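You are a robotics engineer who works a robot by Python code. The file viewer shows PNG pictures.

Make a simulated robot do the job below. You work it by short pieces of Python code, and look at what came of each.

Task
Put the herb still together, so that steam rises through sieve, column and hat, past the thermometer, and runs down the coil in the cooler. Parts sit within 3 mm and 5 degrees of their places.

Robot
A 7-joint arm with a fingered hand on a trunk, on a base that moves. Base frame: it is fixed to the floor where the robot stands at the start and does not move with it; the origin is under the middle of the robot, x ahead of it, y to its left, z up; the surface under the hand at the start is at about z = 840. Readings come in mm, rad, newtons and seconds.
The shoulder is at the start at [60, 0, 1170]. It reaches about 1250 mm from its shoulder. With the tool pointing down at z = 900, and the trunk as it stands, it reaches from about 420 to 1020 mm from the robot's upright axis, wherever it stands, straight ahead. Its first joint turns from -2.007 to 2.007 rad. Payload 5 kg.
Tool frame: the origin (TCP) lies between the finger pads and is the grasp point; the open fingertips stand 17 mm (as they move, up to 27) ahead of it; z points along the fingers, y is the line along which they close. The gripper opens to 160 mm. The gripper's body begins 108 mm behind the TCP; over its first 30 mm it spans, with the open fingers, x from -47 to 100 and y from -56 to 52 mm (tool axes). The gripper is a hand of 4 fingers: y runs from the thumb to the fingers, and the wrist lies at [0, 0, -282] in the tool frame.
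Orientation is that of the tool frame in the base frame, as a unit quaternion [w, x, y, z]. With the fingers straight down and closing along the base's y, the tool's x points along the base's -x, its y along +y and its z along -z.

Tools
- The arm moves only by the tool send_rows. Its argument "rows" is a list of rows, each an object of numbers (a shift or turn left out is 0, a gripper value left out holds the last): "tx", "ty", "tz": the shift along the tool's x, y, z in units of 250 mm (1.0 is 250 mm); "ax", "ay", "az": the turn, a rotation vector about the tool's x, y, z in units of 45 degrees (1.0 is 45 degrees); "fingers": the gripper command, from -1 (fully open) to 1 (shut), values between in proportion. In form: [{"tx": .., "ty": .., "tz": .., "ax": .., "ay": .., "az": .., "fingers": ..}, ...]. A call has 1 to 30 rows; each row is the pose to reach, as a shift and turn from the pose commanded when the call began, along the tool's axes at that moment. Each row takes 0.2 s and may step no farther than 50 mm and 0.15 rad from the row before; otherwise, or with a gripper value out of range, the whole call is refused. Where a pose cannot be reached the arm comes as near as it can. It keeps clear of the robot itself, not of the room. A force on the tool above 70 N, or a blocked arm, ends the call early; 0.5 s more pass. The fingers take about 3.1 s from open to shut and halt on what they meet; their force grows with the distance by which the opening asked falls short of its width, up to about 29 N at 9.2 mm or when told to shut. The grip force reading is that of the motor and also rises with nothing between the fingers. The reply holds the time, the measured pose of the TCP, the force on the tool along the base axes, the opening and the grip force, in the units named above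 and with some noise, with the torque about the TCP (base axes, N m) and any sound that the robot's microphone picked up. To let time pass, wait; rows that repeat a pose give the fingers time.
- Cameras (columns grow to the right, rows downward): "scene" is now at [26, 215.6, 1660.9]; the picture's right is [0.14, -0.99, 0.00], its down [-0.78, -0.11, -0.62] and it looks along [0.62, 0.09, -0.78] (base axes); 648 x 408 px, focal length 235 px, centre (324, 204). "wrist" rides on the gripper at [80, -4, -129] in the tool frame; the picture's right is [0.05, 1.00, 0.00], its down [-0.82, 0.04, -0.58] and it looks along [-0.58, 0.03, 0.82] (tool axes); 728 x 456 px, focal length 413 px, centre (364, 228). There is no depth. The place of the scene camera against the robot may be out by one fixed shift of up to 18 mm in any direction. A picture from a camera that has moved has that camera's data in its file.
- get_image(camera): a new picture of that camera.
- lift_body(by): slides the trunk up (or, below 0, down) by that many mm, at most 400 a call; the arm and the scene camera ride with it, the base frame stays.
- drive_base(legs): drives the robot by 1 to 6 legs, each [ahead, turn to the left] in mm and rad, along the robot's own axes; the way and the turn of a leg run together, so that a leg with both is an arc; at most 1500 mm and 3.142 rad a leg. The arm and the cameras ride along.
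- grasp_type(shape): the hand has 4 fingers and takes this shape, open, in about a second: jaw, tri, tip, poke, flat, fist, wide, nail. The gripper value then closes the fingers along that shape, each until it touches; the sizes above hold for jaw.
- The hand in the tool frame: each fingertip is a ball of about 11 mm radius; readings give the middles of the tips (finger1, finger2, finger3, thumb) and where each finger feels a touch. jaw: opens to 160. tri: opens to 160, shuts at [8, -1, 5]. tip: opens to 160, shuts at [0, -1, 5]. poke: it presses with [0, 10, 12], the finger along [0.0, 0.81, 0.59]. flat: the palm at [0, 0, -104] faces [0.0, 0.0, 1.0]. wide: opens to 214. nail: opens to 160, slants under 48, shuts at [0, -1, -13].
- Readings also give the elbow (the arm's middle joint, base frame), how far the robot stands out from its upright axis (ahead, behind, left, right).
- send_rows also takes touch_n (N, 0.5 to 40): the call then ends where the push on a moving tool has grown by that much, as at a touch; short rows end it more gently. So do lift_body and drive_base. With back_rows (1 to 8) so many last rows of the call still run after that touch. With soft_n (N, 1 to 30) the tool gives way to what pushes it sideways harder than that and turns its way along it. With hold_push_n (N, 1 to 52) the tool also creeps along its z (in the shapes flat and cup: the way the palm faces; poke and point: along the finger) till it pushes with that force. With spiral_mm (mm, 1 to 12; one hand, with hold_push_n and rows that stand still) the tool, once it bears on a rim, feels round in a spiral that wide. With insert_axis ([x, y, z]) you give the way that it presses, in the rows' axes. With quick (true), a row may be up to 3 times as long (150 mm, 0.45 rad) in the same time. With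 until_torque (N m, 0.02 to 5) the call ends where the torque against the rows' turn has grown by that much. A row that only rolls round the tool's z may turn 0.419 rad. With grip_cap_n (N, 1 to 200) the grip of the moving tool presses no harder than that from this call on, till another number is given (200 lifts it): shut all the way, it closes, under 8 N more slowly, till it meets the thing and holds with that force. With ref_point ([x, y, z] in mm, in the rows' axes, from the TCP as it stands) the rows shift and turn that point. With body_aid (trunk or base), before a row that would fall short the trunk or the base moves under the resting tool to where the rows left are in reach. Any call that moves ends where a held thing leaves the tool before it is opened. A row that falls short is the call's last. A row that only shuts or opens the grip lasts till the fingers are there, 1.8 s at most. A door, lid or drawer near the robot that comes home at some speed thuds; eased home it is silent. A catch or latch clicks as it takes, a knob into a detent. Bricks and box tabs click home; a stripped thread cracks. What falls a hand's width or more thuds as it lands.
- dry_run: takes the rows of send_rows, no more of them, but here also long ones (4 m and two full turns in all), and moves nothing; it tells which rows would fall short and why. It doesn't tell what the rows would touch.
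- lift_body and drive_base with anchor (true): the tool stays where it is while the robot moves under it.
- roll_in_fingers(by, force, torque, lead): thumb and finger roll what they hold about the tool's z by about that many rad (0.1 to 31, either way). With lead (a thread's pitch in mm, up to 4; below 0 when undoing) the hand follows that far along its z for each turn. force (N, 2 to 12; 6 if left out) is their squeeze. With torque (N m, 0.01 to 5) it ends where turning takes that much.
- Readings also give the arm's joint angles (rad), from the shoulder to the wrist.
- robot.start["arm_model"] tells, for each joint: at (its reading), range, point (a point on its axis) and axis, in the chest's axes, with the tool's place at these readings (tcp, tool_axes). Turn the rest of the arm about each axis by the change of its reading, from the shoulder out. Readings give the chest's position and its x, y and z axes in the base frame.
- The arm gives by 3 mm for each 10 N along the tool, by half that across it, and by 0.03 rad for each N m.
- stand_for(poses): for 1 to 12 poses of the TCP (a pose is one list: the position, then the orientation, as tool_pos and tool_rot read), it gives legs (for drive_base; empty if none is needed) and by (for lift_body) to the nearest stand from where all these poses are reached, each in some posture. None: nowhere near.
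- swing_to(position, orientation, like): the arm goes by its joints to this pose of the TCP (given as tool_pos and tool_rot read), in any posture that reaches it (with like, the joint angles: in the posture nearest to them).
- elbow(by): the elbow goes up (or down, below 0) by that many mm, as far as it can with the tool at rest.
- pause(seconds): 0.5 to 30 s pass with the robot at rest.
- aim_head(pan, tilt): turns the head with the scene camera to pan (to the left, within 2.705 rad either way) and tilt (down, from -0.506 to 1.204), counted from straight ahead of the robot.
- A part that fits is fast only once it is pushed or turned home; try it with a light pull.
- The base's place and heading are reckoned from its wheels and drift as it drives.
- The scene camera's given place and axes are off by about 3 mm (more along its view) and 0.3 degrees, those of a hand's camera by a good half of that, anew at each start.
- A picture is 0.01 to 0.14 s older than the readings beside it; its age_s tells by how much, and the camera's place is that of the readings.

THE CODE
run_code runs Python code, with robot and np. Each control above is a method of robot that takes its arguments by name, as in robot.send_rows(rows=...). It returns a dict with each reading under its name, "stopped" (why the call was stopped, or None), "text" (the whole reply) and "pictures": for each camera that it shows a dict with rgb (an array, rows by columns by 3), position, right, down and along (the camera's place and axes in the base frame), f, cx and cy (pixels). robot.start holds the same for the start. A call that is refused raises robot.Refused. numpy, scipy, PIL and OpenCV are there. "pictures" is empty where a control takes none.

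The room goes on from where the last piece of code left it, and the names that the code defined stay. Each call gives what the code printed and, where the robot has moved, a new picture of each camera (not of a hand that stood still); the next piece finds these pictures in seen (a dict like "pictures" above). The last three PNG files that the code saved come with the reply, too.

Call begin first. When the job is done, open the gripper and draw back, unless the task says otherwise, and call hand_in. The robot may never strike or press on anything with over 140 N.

Request:
begin()

```text
The code runs in /workdir/runs/start0.
time_s: 0.0
tool_pos: [526.5, 374.4, 1095.9]
tool_rot: [0.0, -0.001, 1.0, -0.001]
ft_force: [-0.1, -0.1, -0.4]
torque: [0.01, 0.04, 0.0]
finger_gap: 160.0
finger_force: 0.0
shape: jaw
fingertips: [[30.4, 89.7, 6.5], [-0.4, 90.3, 7.0], [-29.9, 90.4, 6.9], [0.6, -92.2, 3.5]]
joint angles: [-0.314, 0.37, 0.445, 1.89, -0.195, 0.925, -0.719]
elbow: [261.4, 86.2, 1620.5]
trunk travel left (down, up): [-525.0, 465.0]
robot x, y, heading: [0.2, -3.2, 0.003]
stands out: [593.0, 310.0, 478.0, 350.0]
chest position: [0.0, 0.9, 1171.0]
chest axes: [[1.0, 0.0, -0.0001], [0.0, 1.0, -0.0002], [0.0001, 0.0002, 1.0]]
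head pan, tilt: [0.14, 0.899]
at 0 s; pictures: scene, wrist
```

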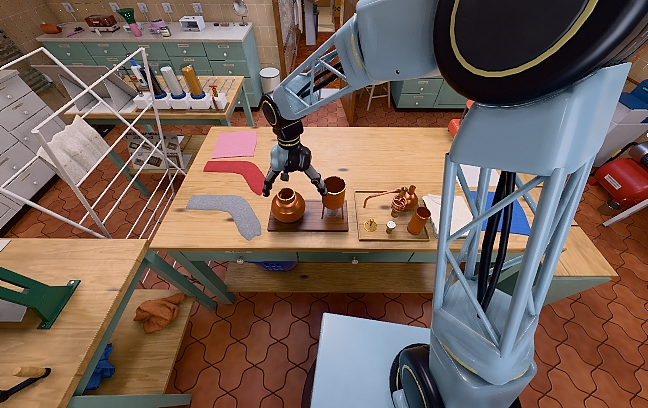

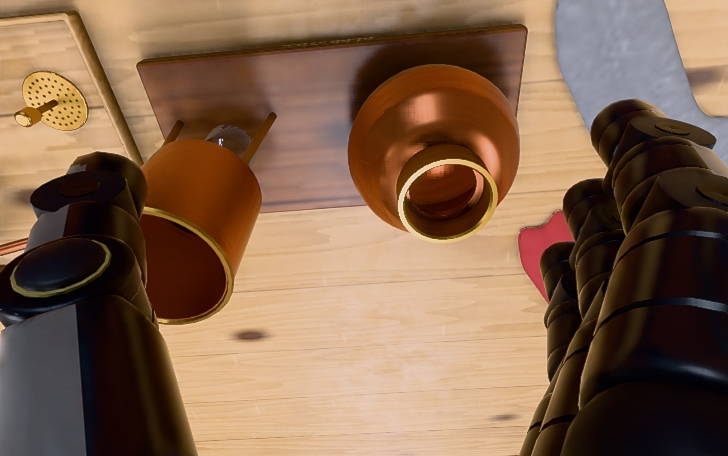

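```python
import pprint, os
from PIL import Image
s=robot.start
print({k:v for k,v in s.items() if k not in('pictures','text')})
for c,p in s['pictures'].items():
    print(c,{k:v for k,v in p.items() if k!='rgb'})
im=Image.fromarray(s['pictures']['scene']['rgb'])
im.crop((250,150,470,260)).resize((1320,660),Image.LANCZOS).save('a.png')
print(os.getcwd(), os.listdir('.'))
```

```text
{'stopped': None, 'time_s': 0.0, 'tool_pos': [526.5, 374.4, 1095.9], 'tool_rot': [0.0, -0.001, 1.0, -0.001], 'ft_force': [-0.1, -0.1, -0.4], 'torque': [0.01, 0.04, 0.0], 'finger_gap': 160.0, 'finger_force': 0.0, 'shape': 'jaw', 'fingertips': [[30.4, 89.7, 6.5], [-0.4, 90.3, 7.0], [-29.9, 90.4, 6.9], [0.6, -92.2, 3.5]], 'joint angles': [-0.314, 0.37, 0.445, 1.89, -0.195, 0.925, -0.719], 'elbow': [261.4, 86.2, 1620.5], 'trunk travel left (down, up)': [-525.0, 465.0], 'robot x, y, heading': [0.2, -3.2, 0.003], 'stands out': [593.0, 310.0, 478.0, 350.0], 'chest position': [0.0, 0.9, 1171.0], 'chest axes': [[1.0, 0.0, -0.0001], [0.0, 1.0, -0.0002], [0.0001, 0.0002, 1.0]], 'head pan, tilt': [0.14, 0.899], 'arm_model': {'at': [-0.31381, 0.36949, 0.44523, 1.89002, -0.196, 0.92468, -0.71908], 'range': [[-1.95477, 1.95477], [-0.31416, 2.70526], [-2.56563, 2.56563], [0.03491, 2.56563], [-2.86234, 2.86234], [-2.00713, 2.00713], [-3.00197, 3.00197]], 'point': [[59.9, -0.2, -99.9], [59.9, -0.2, 0.1], [111.4, 16.4, 139.7], [260.2, 84.3, 451.5], [360.9, 186.5, 396.6], [525.7, 374.7, 208.0], [525.8, 374.7, 138.0]], 'axis': [[0.0001, 0.0002, -1.0], [-0.3087, 0.9512, 0.0002], [0.3434, 0.1113, 0.9326], [-0.6606, 0.7344, 0.1556], [0.5261, 0.6008, -0.6019], [-0.7523, 0.6588, 0.0001], [0.0001, 0.0002, -1.0]], 'slides': [False, False, False, False, False, False, False], 'tcp': [525.8, 374.8, -73.7], 'tool_axes': [[-1.0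, 0.0001, -0.0001], [0.0001, 1.0, 0.0002], [0.0001, 0.0002, -1.0]]}}
scene {'position': array([  26. ,  215.6, 1660.9]), 'right': array([ 1.388e-01, -9.903e-01,  2.000e-04]), 'down': array([-0.775 , -0.1088, -0.6226]), 'along': array([ 0.6166,  0.0863, -0.7825]), 'f': 235.4, 'cx': 324.0, 'cy': 204.0, 'age_s': 0.115}
wrist {'position': array([ 446.7,  370.3, 1223.9]), 'right': array([-5.090e-02,  9.987e-01, -4.000e-04]), 'down': array([0.8154, 0.0418, 0.5774]), 'along': array([ 0.5767,  0.0291, -0.8164]), 'f': 413.1, 'cx': 364.0, 'cy': 228.0, 'age_s': 0.117}
/workdir/runs/start0 ['now.json', '.link', '.new', 'a.png', '.mark', '.shown', 'printed.txt', 'pics']
at 0 s; pictures: a.png
```

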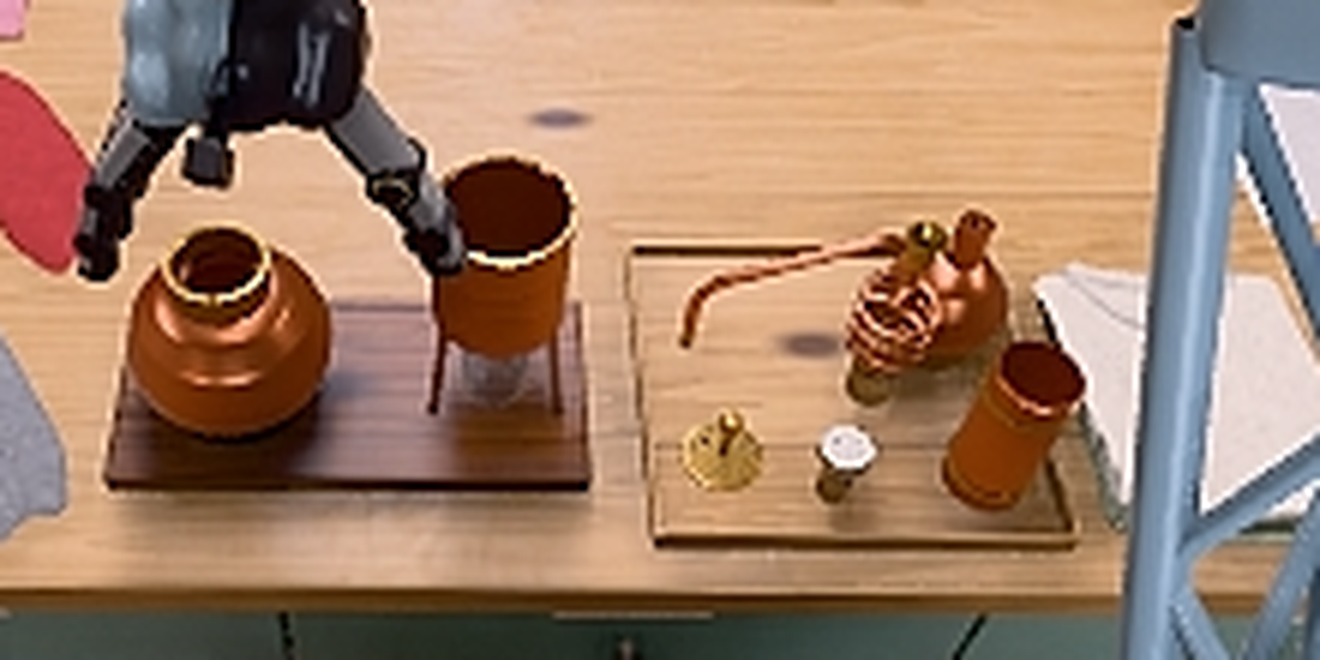

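```python
from scipy.spatial.transform import Rotation as Rot
import cv2, time
np.set_printoptions(precision=2, suppress=True, linewidth=160)
def q2R(q): return Rot.from_quat([q[1],q[2],q[3],q[0]]).as_matrix()
def R2q(R):
    q=Rot.from_matrix(R).as_quat(); return [q[3],q[0],q[1],q[2]]
def ray(p,u,v):
    d=np.array(p['along'])+np.array(p['right'])*(u-p['cx'])/p['f']+np.array(p['down'])*(v-p['cy'])/p['f']
    return np.array(p['position'],float), d/np.linalg.norm(d)
def onz(p,u,v,z):
    o,d=ray(p,u,v); return o+d*(z-o[2])/d[2]
def proj(p,X):
    X=np.array(X,float)-np.array(p['position']); z=X@np.array(p['along'])
    return np.stack([p['cx']+p['f']*(X@np.array(p['right']))/z, p['cy']+p['f']*(X@np.array(p['down']))/z],-1)
def tri(obs):
    A=np.zeros((3,3));b=np.zeros(3)
    for p,u,v in obs:
        o,d=ray(p,u,v);M=np.eye(3)-np.outer(d,d);A+=M;b+=M@o
    X=np.linalg.solve(A,b)
    return X,[np.round(proj(p,X)-[u,v],1) for p,u,v in obs]
S0=robot.start['pictures']['scene'];W0=robot.start['pictures']['wrist']
def sc(u,v): return 250+u/6,150+v/6
for n,(u,v),z in [('sieve',(722,455),845),('thermo base',(833,490),845),('col base',(985,480),845),('coil base',(868,390),845),('hat',(955,320),860),('board FL',(110,487),850),('board FR',(590,487),850),('tray FL',(655,543),845),('tray FR',(1073,543),845),('tray BL',(632,248),845),('table edge',(600,590),840)]:
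    print(n,onz(S0,*sc(u,v),z))
print('pot rim',tri([(S0,*sc(218,265)),(W0,447,200)]))
print('sieve',tri([(S0,*sc(722,455)),(W0,55,101)]))
print('sieve top',tri([(S0,*sc(730,420)),(W0,23,119)]))
print('board',tri([(S0,*sc(110,483)),(W0,526,26)]),tri([(S0,*sc(590,483)),(W0,138,63)]))
```

```text
sieve [581.49 100.32 845.  ]
thermo base [563.57  25.62 845.  ]
col base [585.95 -76.79 845.  ]
coil base [651.4   -1.63 845.  ]
hat [712.35 -63.12 860.  ]
board FL [495.17 507.85 850.  ]
board FR [539.98 188.43 850.  ]
tray FL [506.04 142.72 845.  ]
tray FR [ 544.2  -129.34  845.  ]
tray BL [763.25 172.39 845.  ]
table edge [469.39 175.85 840.  ]
pot rim (array([595.04, 439.06, 974.66]), [array([ 0.7, -0. ]), array([ 3.9, -0.5])])
sieve (array([579.67,  99.95, 852.87]), [array([ 0.4, -0.7]), array([ 1.6, -3.1])])
sieve top (array([579.02, 101.3 , 896.93]), [array([ 0.4, -0.9]), array([ 2. , -4.5])])
board (array([501.35, 509.71, 844.27]), [array([0.2, 0.1]), array([1.3, 0.2])]) (array([540.96, 186.96, 858.99]), [array([ 0.6, -0.7]), array([ 2.4, -3.5])])
at 0 s; pictures: none, as the robot has not moved
```

```python
ST={'r':robot.start,'f':-1.0}
def upd(r):
    ST['r']=r; return r
def cur():
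    r=ST['r']; return np.array(r['tool_pos'],float), q2R(r['tool_rot'])
def brief(r):
    print('t',r.get('time_s'),'pos',r.get('tool_pos'),'rot',r.get('tool_rot'),'F',r.get('ft_force'),'T',r.get('torque'),'gap',r.get('finger_gap'),'ff',r.get('finger_force'),'stop',r.get('stopped'))
    ex=[k for k in r if k not in robot.start and k not in('pictures','text')]
    for k in ex: print('   ',k,':',r[k])
def mkrow(dp,rv,f=None):
    d=dict(tx=dp[0]/250,ty=dp[1]/250,tz=dp[2]/250,ax=rv[0]/(np.pi/4),ay=rv[1]/(np.pi/4),az=rv[2]/(np.pi/4))
    d={k:float(v) for k,v in d.items()}
    if f is not None: d['fingers']=float(f)
    return d
def rows_to(pos,R=None,step=30,rstep=0.1,hold=0,f=None,frm=None):
    p0,R0=cur() if frm is None else frm
    if R is None: R=R0
    dp=R0.T@(np.array(pos,float)-p0); rv=Rot.from_matrix(R0.T@R).as_rotvec()
    n=max(1,int(np.ceil(max(np.linalg.norm(dp)/step,np.linalg.norm(rv)/rstep))))
    rows=[mkrow(dp*(i+1)/n,rv*(i+1)/n,f) for i in range(n)]
    return rows+[rows[-1]]*hold
def go(pos,R=None,step=30,rstep=0.1,hold=0,f=None,quiet=False,**kw):
    if R is None: R=cur()[1]
    while True:
        rows=rows_to(pos,R,step,rstep,hold,f)
        last=len(rows)<=30
        r=upd(robot.send_rows(rows=rows[:30] if last else rows[:25],**kw))
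        if last or r['stopped']: break
    if not quiet: brief(r)
    return r
def Rz(a): return Rot.from_euler('z',a,degrees=True).as_matrix()
def Ry(a): return Rot.from_euler('y',a,degrees=True).as_matrix()
def Rx(a): return Rot.from_euler('x',a,degrees=True).as_matrix()
RD=np.diag([-1.,1,-1])
PICS={}
def snap(name,cam='wrist'):
    r=robot.get_image(camera=cam); p=r['pictures'][cam]; p['tool']=cur(); PICS[name]=p; return p
def crop(p,box,k,fn,grid=0,pts=None):
    if isinstance(p,str): p=PICS[p]
    x0,y0,x1,y1=[int(b) for b in box]
    im=np.array(Image.fromarray(p['rgb']).crop((x0,y0,x1,y1)).resize(((x1-x0)*k,(y1-y0)*k),Image.BICUBIC))
    if grid:
        for x in range((x0//grid+1)*grid,x1,grid):
            X=int((x-x0+0.5)*k); cv2.line(im,(X,0),(X,8),(0,255,255),1); cv2.putText(im,str(x),(X-12,20),0,0.4,(0,255,255),1)
        for y in range((y0//grid+1)*grid,y1,grid):
            Y=int((y-y0+0.5)*k); cv2.line(im,(0,Y),(8,Y),(0,255,255),1); cv2.putText(im,str(y),(10,Y+4),0,0.4,(0,255,255),1)
    if pts is not None:
        for u,v in pts: cv2.circle(im,(int(round((u-x0)*k)),int(round((v-y0)*k))),1,(0,255,0),-1)
    if fn: Image.fromarray(im).save(fn)
    return im
PICS['W0']=W0;PICS['S0']=S0
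r=go([560,374,1150],RD)
r=go([560,30,1150],Rz(0)@RD)
print(r['text'])
p=snap('t1')
```

```text
t 1.1 pos [560.1, 375.4, 1150.3] rot [-0.001, -0.001, 1.0, -0.001] F [-0.5, 0.6, 0.1] T [0.03, 0.02, 0.03] gap 160.0 ff 0.1 stop None
    joints allow a turn about the tool's z of : [4.014, -2.967]
t 4.0 pos [559.1, 28.3, 1149.6] rot [0.001, 0.004, 1.0, 0.005] F [-0.2, 0.0, 1.6] T [-0.02, 0.0, -0.01] gap 160.0 ff 0.1 stop None
    joints allow a turn about the tool's z of : [4.538, -1.571]
time_s: 4.0
tool_pos: [559.1, 28.3, 1149.6]
tool_rot: [0.001, 0.004, 1.0, 0.005]
ft_force: [-0.2, 0.0, 1.6]
torque: [-0.02, 0.0, -0.01]
finger_gap: 160.0
finger_force: 0.1
shape: jaw
fingertips: [[30.0, 89.7, 5.9], [-0.3, 90.1, 6.5], [-29.6, 89.8, 5.9], [0.6, -92.2, 3.5]]
joint angles: [0.192, 0.113, 0.262, 2.075, -0.026, 0.955, -1.48]
elbow: [154.8, -10.9, 1659.9]
joints allow a turn about the tool's z of: [4.538, -1.571]
trunk travel left (down, up): [-525.0, 465.0]
robot x, y, heading: [0.2, -3.2, 0.003]
stands out: [614.0, 310.0, 350.0, 350.0]
chest position: [-0.1, 1.0, 1171.0]
chest axes: [[1.0, 0.0001, 0.0], [-0.0001, 1.0, -0.0002], [0.0, 0.0002, 1.0]]
head pan, tilt: [0.14, 0.899]
at 4 s; pictures: scene, wrist
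```

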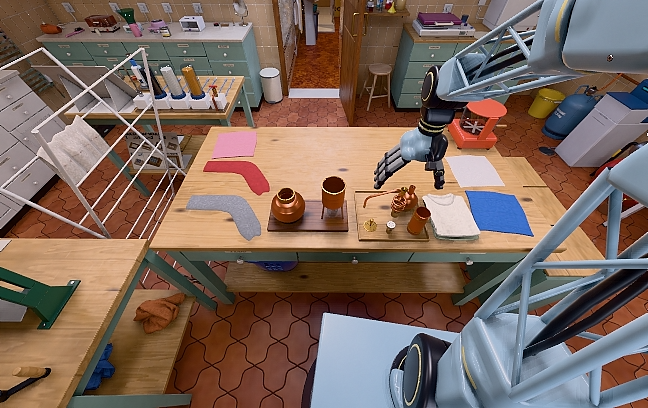

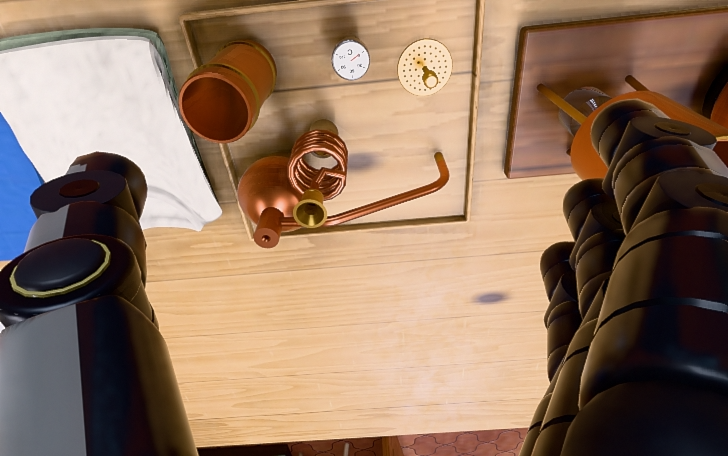

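```python
PICS['S1']=seen['scene']
crop('t1',(165,0,495,265),4,'a.png',grid=20)
crop('S1',(255,165,445,250),7,'b.png',grid=20)
```

```text
at 4 s; pictures: a.png, b.png
```

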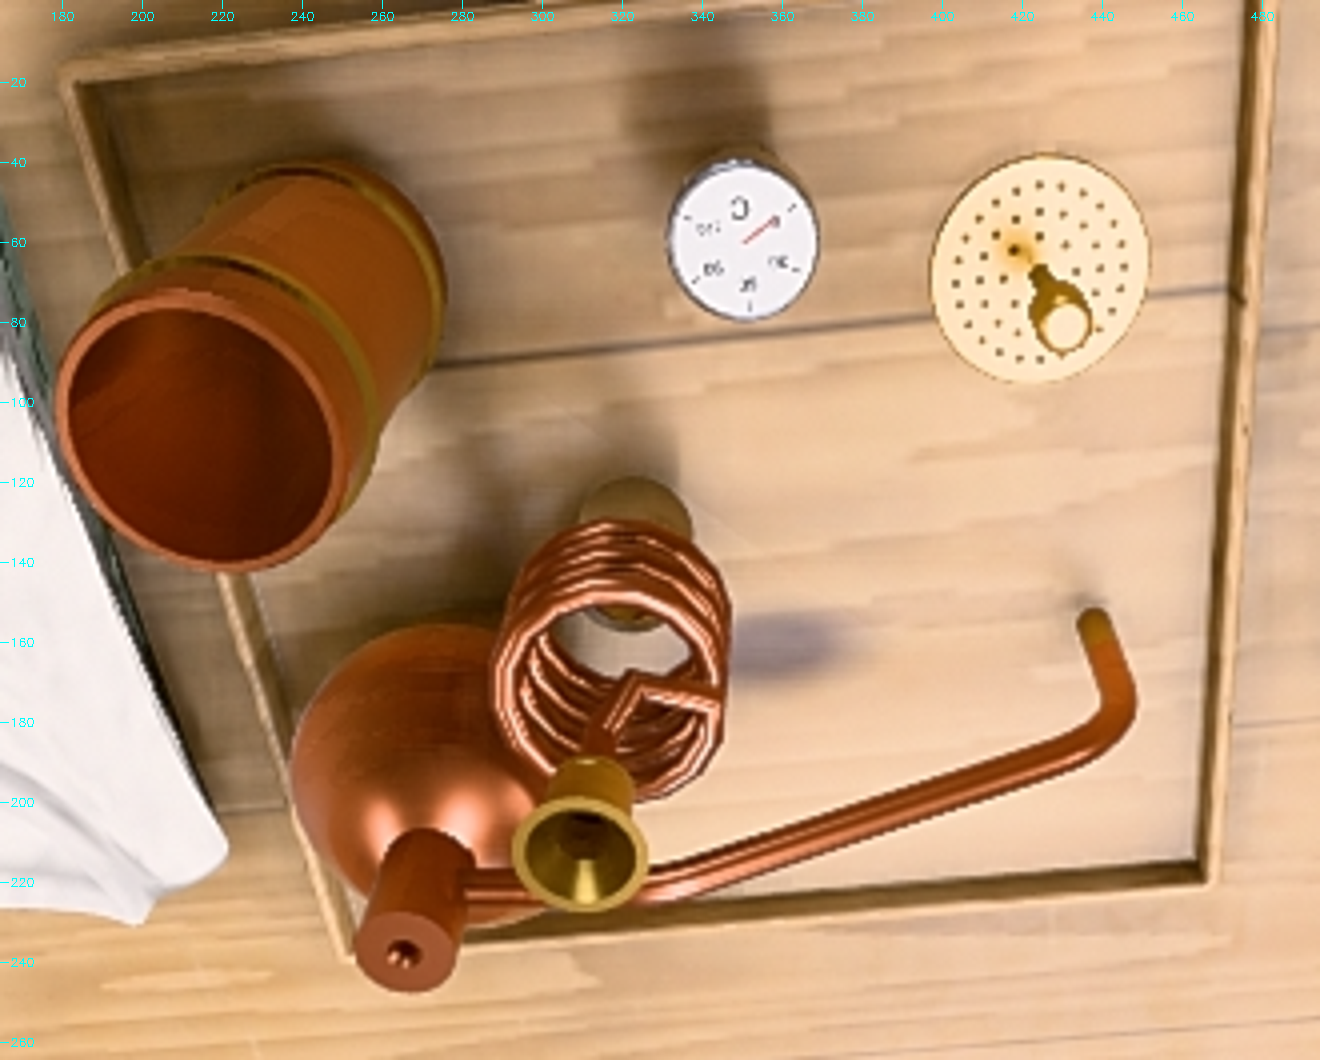

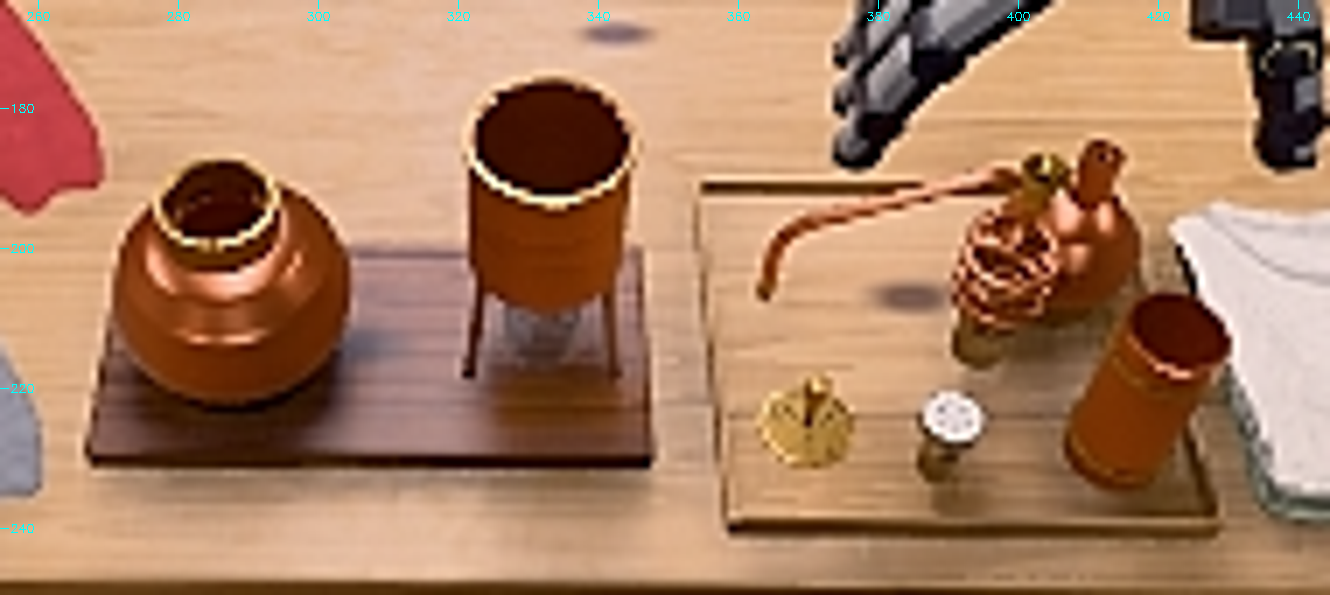

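```python
CT=np.array([79.8,-4,-128.5])
def camgo(c,R,**kw):
    return go(np.array(c,float)-R@CT,R,hold=2,**kw)
Rv=Ry(20)@RD
print(Rv[:,2])
go([560,30,1200],RD,quiet=True)
camgo([610,270,1260],Rv); p=snap('c1')
camgo([595,440,1220],Rv); p=snap('p1')
crop('c1',(214,0,514,230),4,'a.png',grid=20)
crop('p1',(214,0,514,230),4,'b.png',grid=20)
```

```text
[-0.34  0.   -0.94]
t 7.8 pos [639.6, 273.3, 1110.1] rot [-0.174, -0.002, 0.985, 0.0] F [-0.3, 0.0, -0.1] T [0.04, -0.01, -0.05] gap 160.0 ff 0.0 stop None
    mean force : [0.25, 0.45, -0.01]
    joints allow a turn about the tool's z of : [4.887, -2.793]
t 9.8 pos [625.9, 444.3, 1068.7] rot [-0.174, -0.002, 0.985, 0.0] F [-0.3, -0.3, 0.4] T [0.02, -0.02, 0.01] gap 160.0 ff 0.0 stop None
    mean force : [0.49, 0.22, -0.24]
    joints allow a turn about the tool's z of : [4.363, -2.793]
at 10 s; pictures: scene, wrist, a.png, b.png
```

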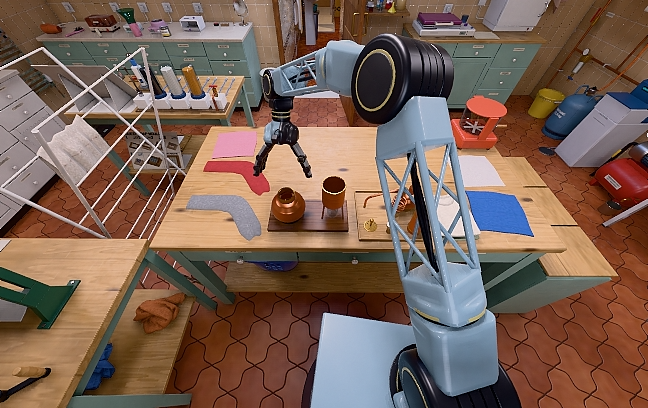

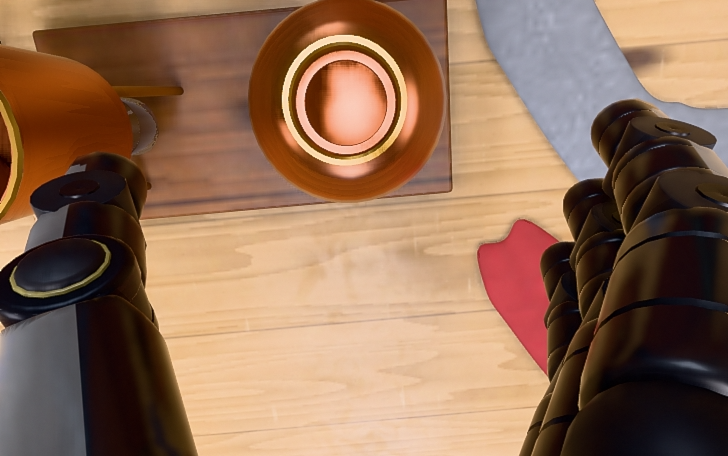

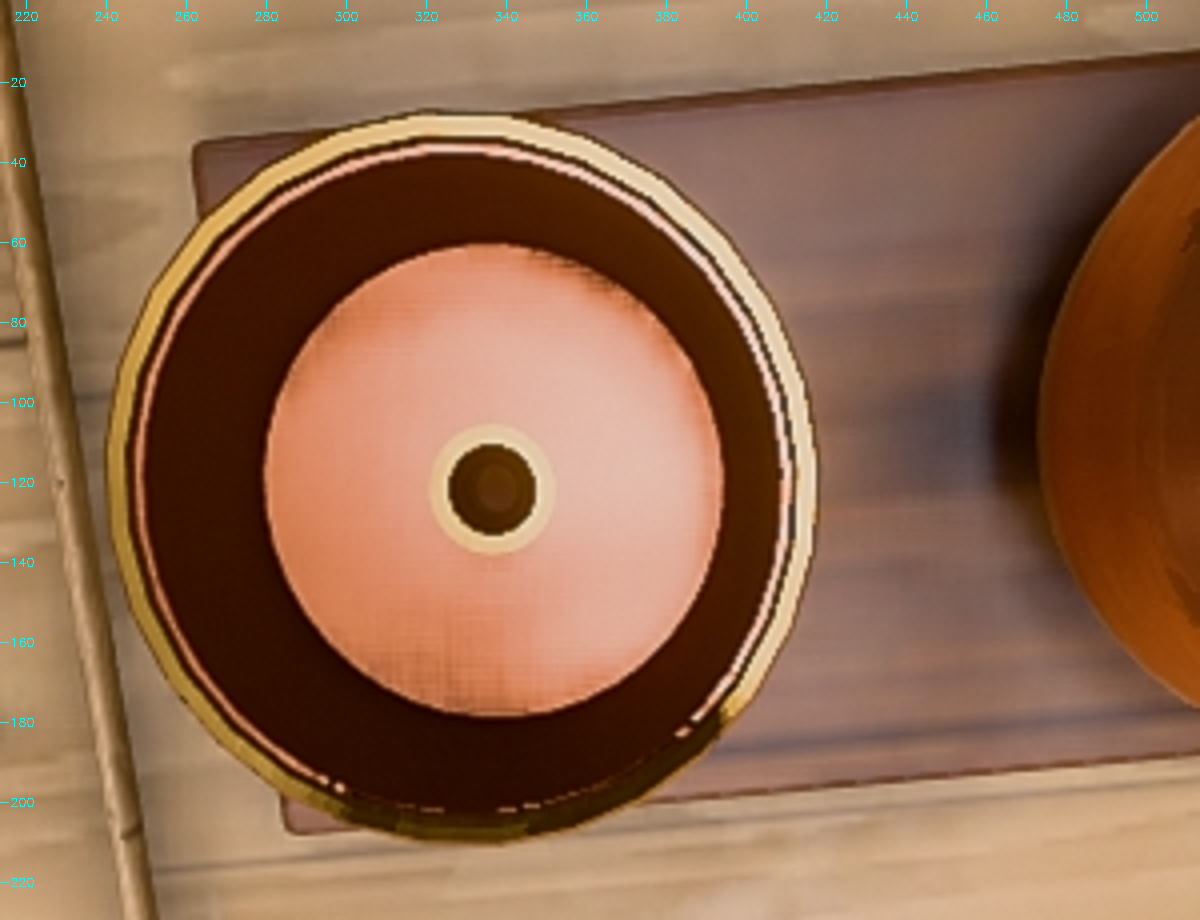

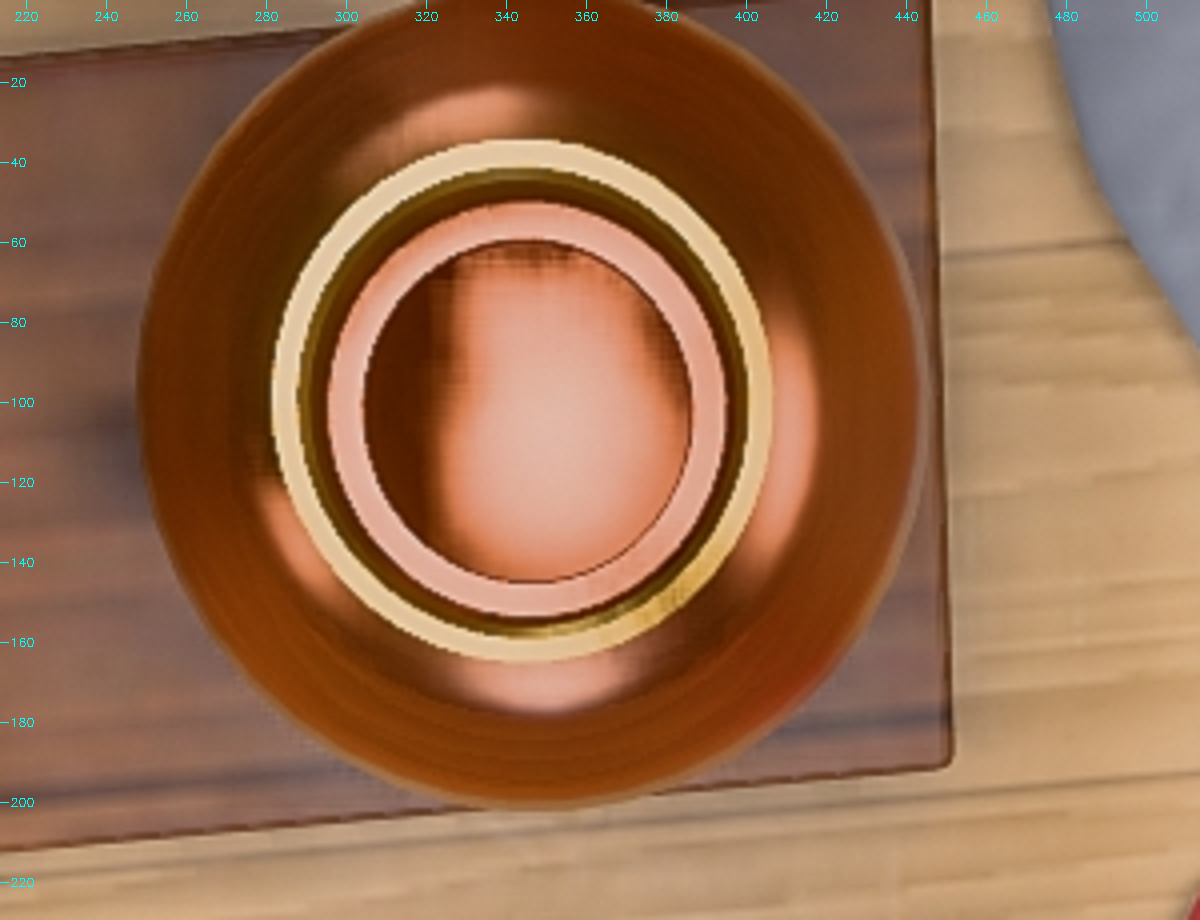

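```python
go([600,400,1130],RD,quiet=True)
camgo([450,330,1250],RD); snap('v1')
camgo([380,350,1150],Ry(-20)@RD); snap('v2')
go([520,350,1150],RD,quiet=True)
camgo([600,480,1260],Rz(-80)@RD); snap('v3')
for n,f in zip(['v1','v2'],'ab'): Image.fromarray(PICS[n]['rgb']).resize((1456,912),Image.BICUBIC).save(f+'.png')
```

```text
t 12.3 pos [530.7, 333.9, 1121.8] rot [0.001, 0.001, 1.0, -0.001] F [0.7, -0.2, 0.1] T [-0.03, -0.03, -0.01] gap 160.0 ff 0.0 stop None
    mean force : [-0.65, -0.07, -0.27]
    joints allow a turn about the tool's z of : [4.887, -2.967]
t 13.5 pos [500.2, 353.4, 1055.6] rot [0.171, -0.002, 0.985, -0.001] F [0.8, 0.0, -0.9] T [-0.04, 0.01, -0.01] gap 160.0 ff 0.0 stop None
    mean force : [0.32, 0.06, -0.83]
    joints allow a turn about the tool's z of : [3.84, -3.142]
t 18.2 pos [616.4, 400.7, 1130.8] rot [-0.004, 0.644, 0.765, -0.003] F [-0.2, 0.8, 0.8] T [0.03, 0.0, -0.03] gap 160.0 ff 0.1 stop None
    mean force : [0.38, -0.47, -0.58]
    joints allow a turn about the tool's z of : [3.316, -4.189]
at 18 s; pictures: scene, wrist, a.png, b.png
```

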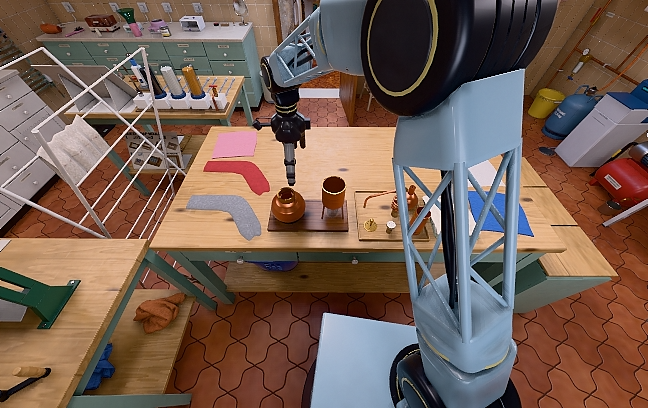

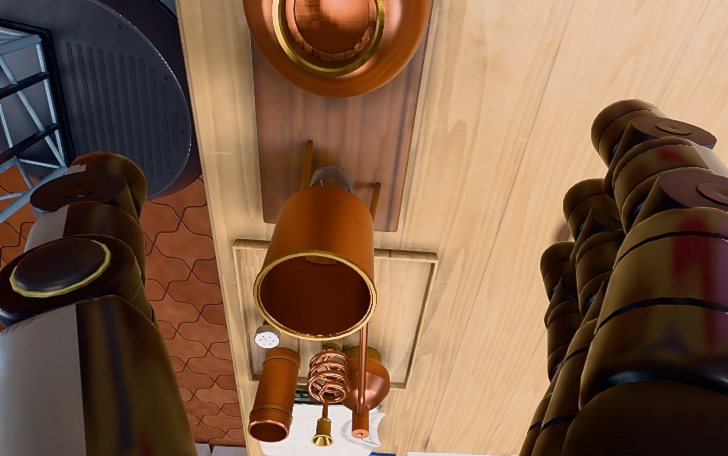

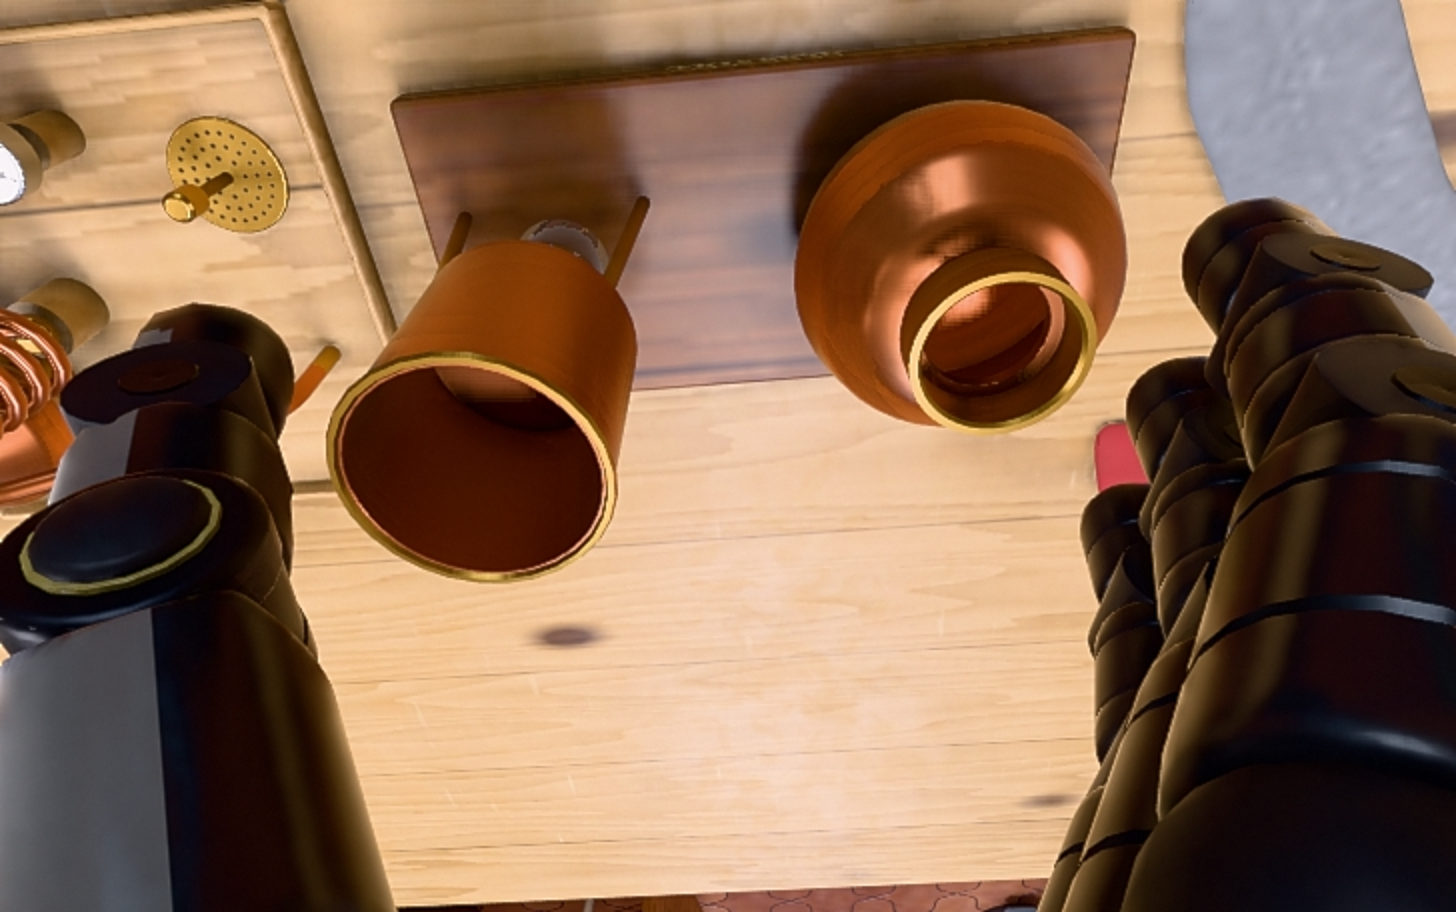

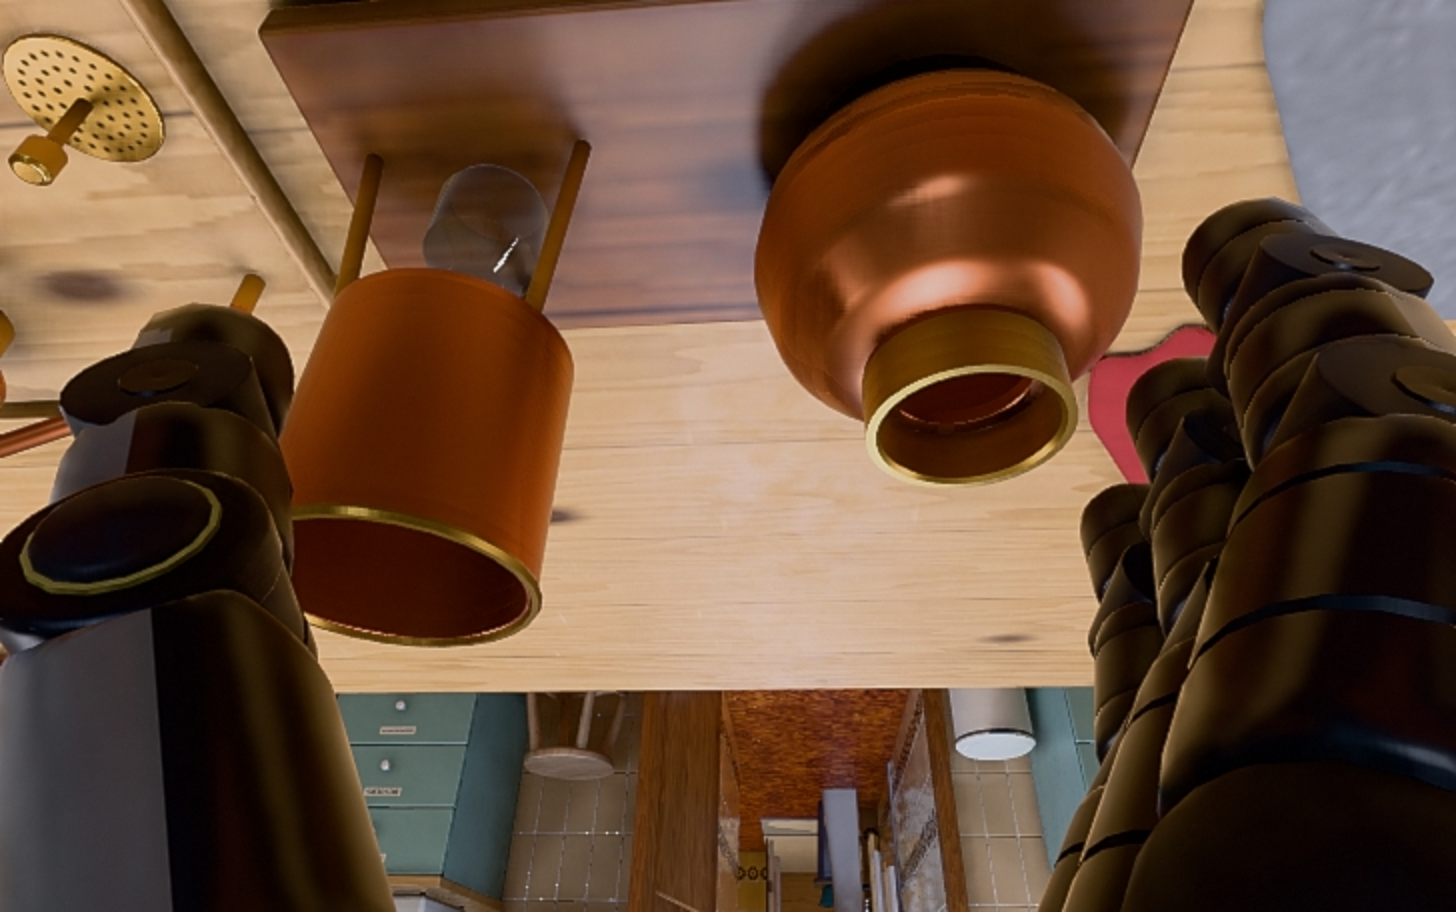

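```python
camgo([580,600,1260],Rz(-80)@RD); snap('v4')
camgo([640,230,1270],Rz(-80)@RD); snap('t2')
go([620,250,1150],RD,quiet=True)
camgo([620,150,1270],Rz(90)@RD); snap('v5')
camgo([640,-170,1250],Rz(90)@RD); snap('t3')
for n,f in zip(['v4','t2','v5'],'abc'): Image.fromarray(PICS[n]['rgb']).resize((1456,912),Image.BICUBIC).save(f+'.png')
```

```text
t 19.8 pos [600.3, 522.8, 1131.4] rot [0.0, 0.642, 0.767, -0.002] F [0.7, -0.7, -0.2] T [0.03, 0.02, 0.03] gap 160.0 ff 0.1 stop None
    mean force : [-0.18, 0.13, 0.21]
    joints allow a turn about the tool's z of : [2.967, -4.189]
t 22.9 pos [656.5, 153.9, 1139.9] rot [0.0, 0.642, 0.766, 0.002] F [-0.5, -0.6, 0.7] T [-0.04, 0.01, 0.01] gap 160.0 ff 0.0 stop None
    mean force : [0.28, -0.57, -0.06]
    joints allow a turn about the tool's z of : [3.84, -4.014]
t 29.7 pos [616.2, 229.6, 1141.4] rot [-0.002, -0.706, 0.708, 0.001] F [0.1, 0.3, -0.2] T [0.0, 0.03, 0.0] gap 160.0 ff 0.0 stop None
    mean force : [0.13, 0.05, 0.03]
    joints allow a turn about the tool's z of : [5.934, -1.222]
t 32.7 pos [635.2, -90.8, 1118.7] rot [0.001, -0.705, 0.709, 0.003] F [0.5, 0.3, 0.5] T [0.02, -0.01, -0.01] gap 160.0 ff 0.1 stop None
    mean force : [-0.12, -0.37, 0.49]
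    joints allow a turn about the tool's z of : [6.283, -0.698]
at 33 s; pictures: scene, wrist, a.png, b.png, c.png
```

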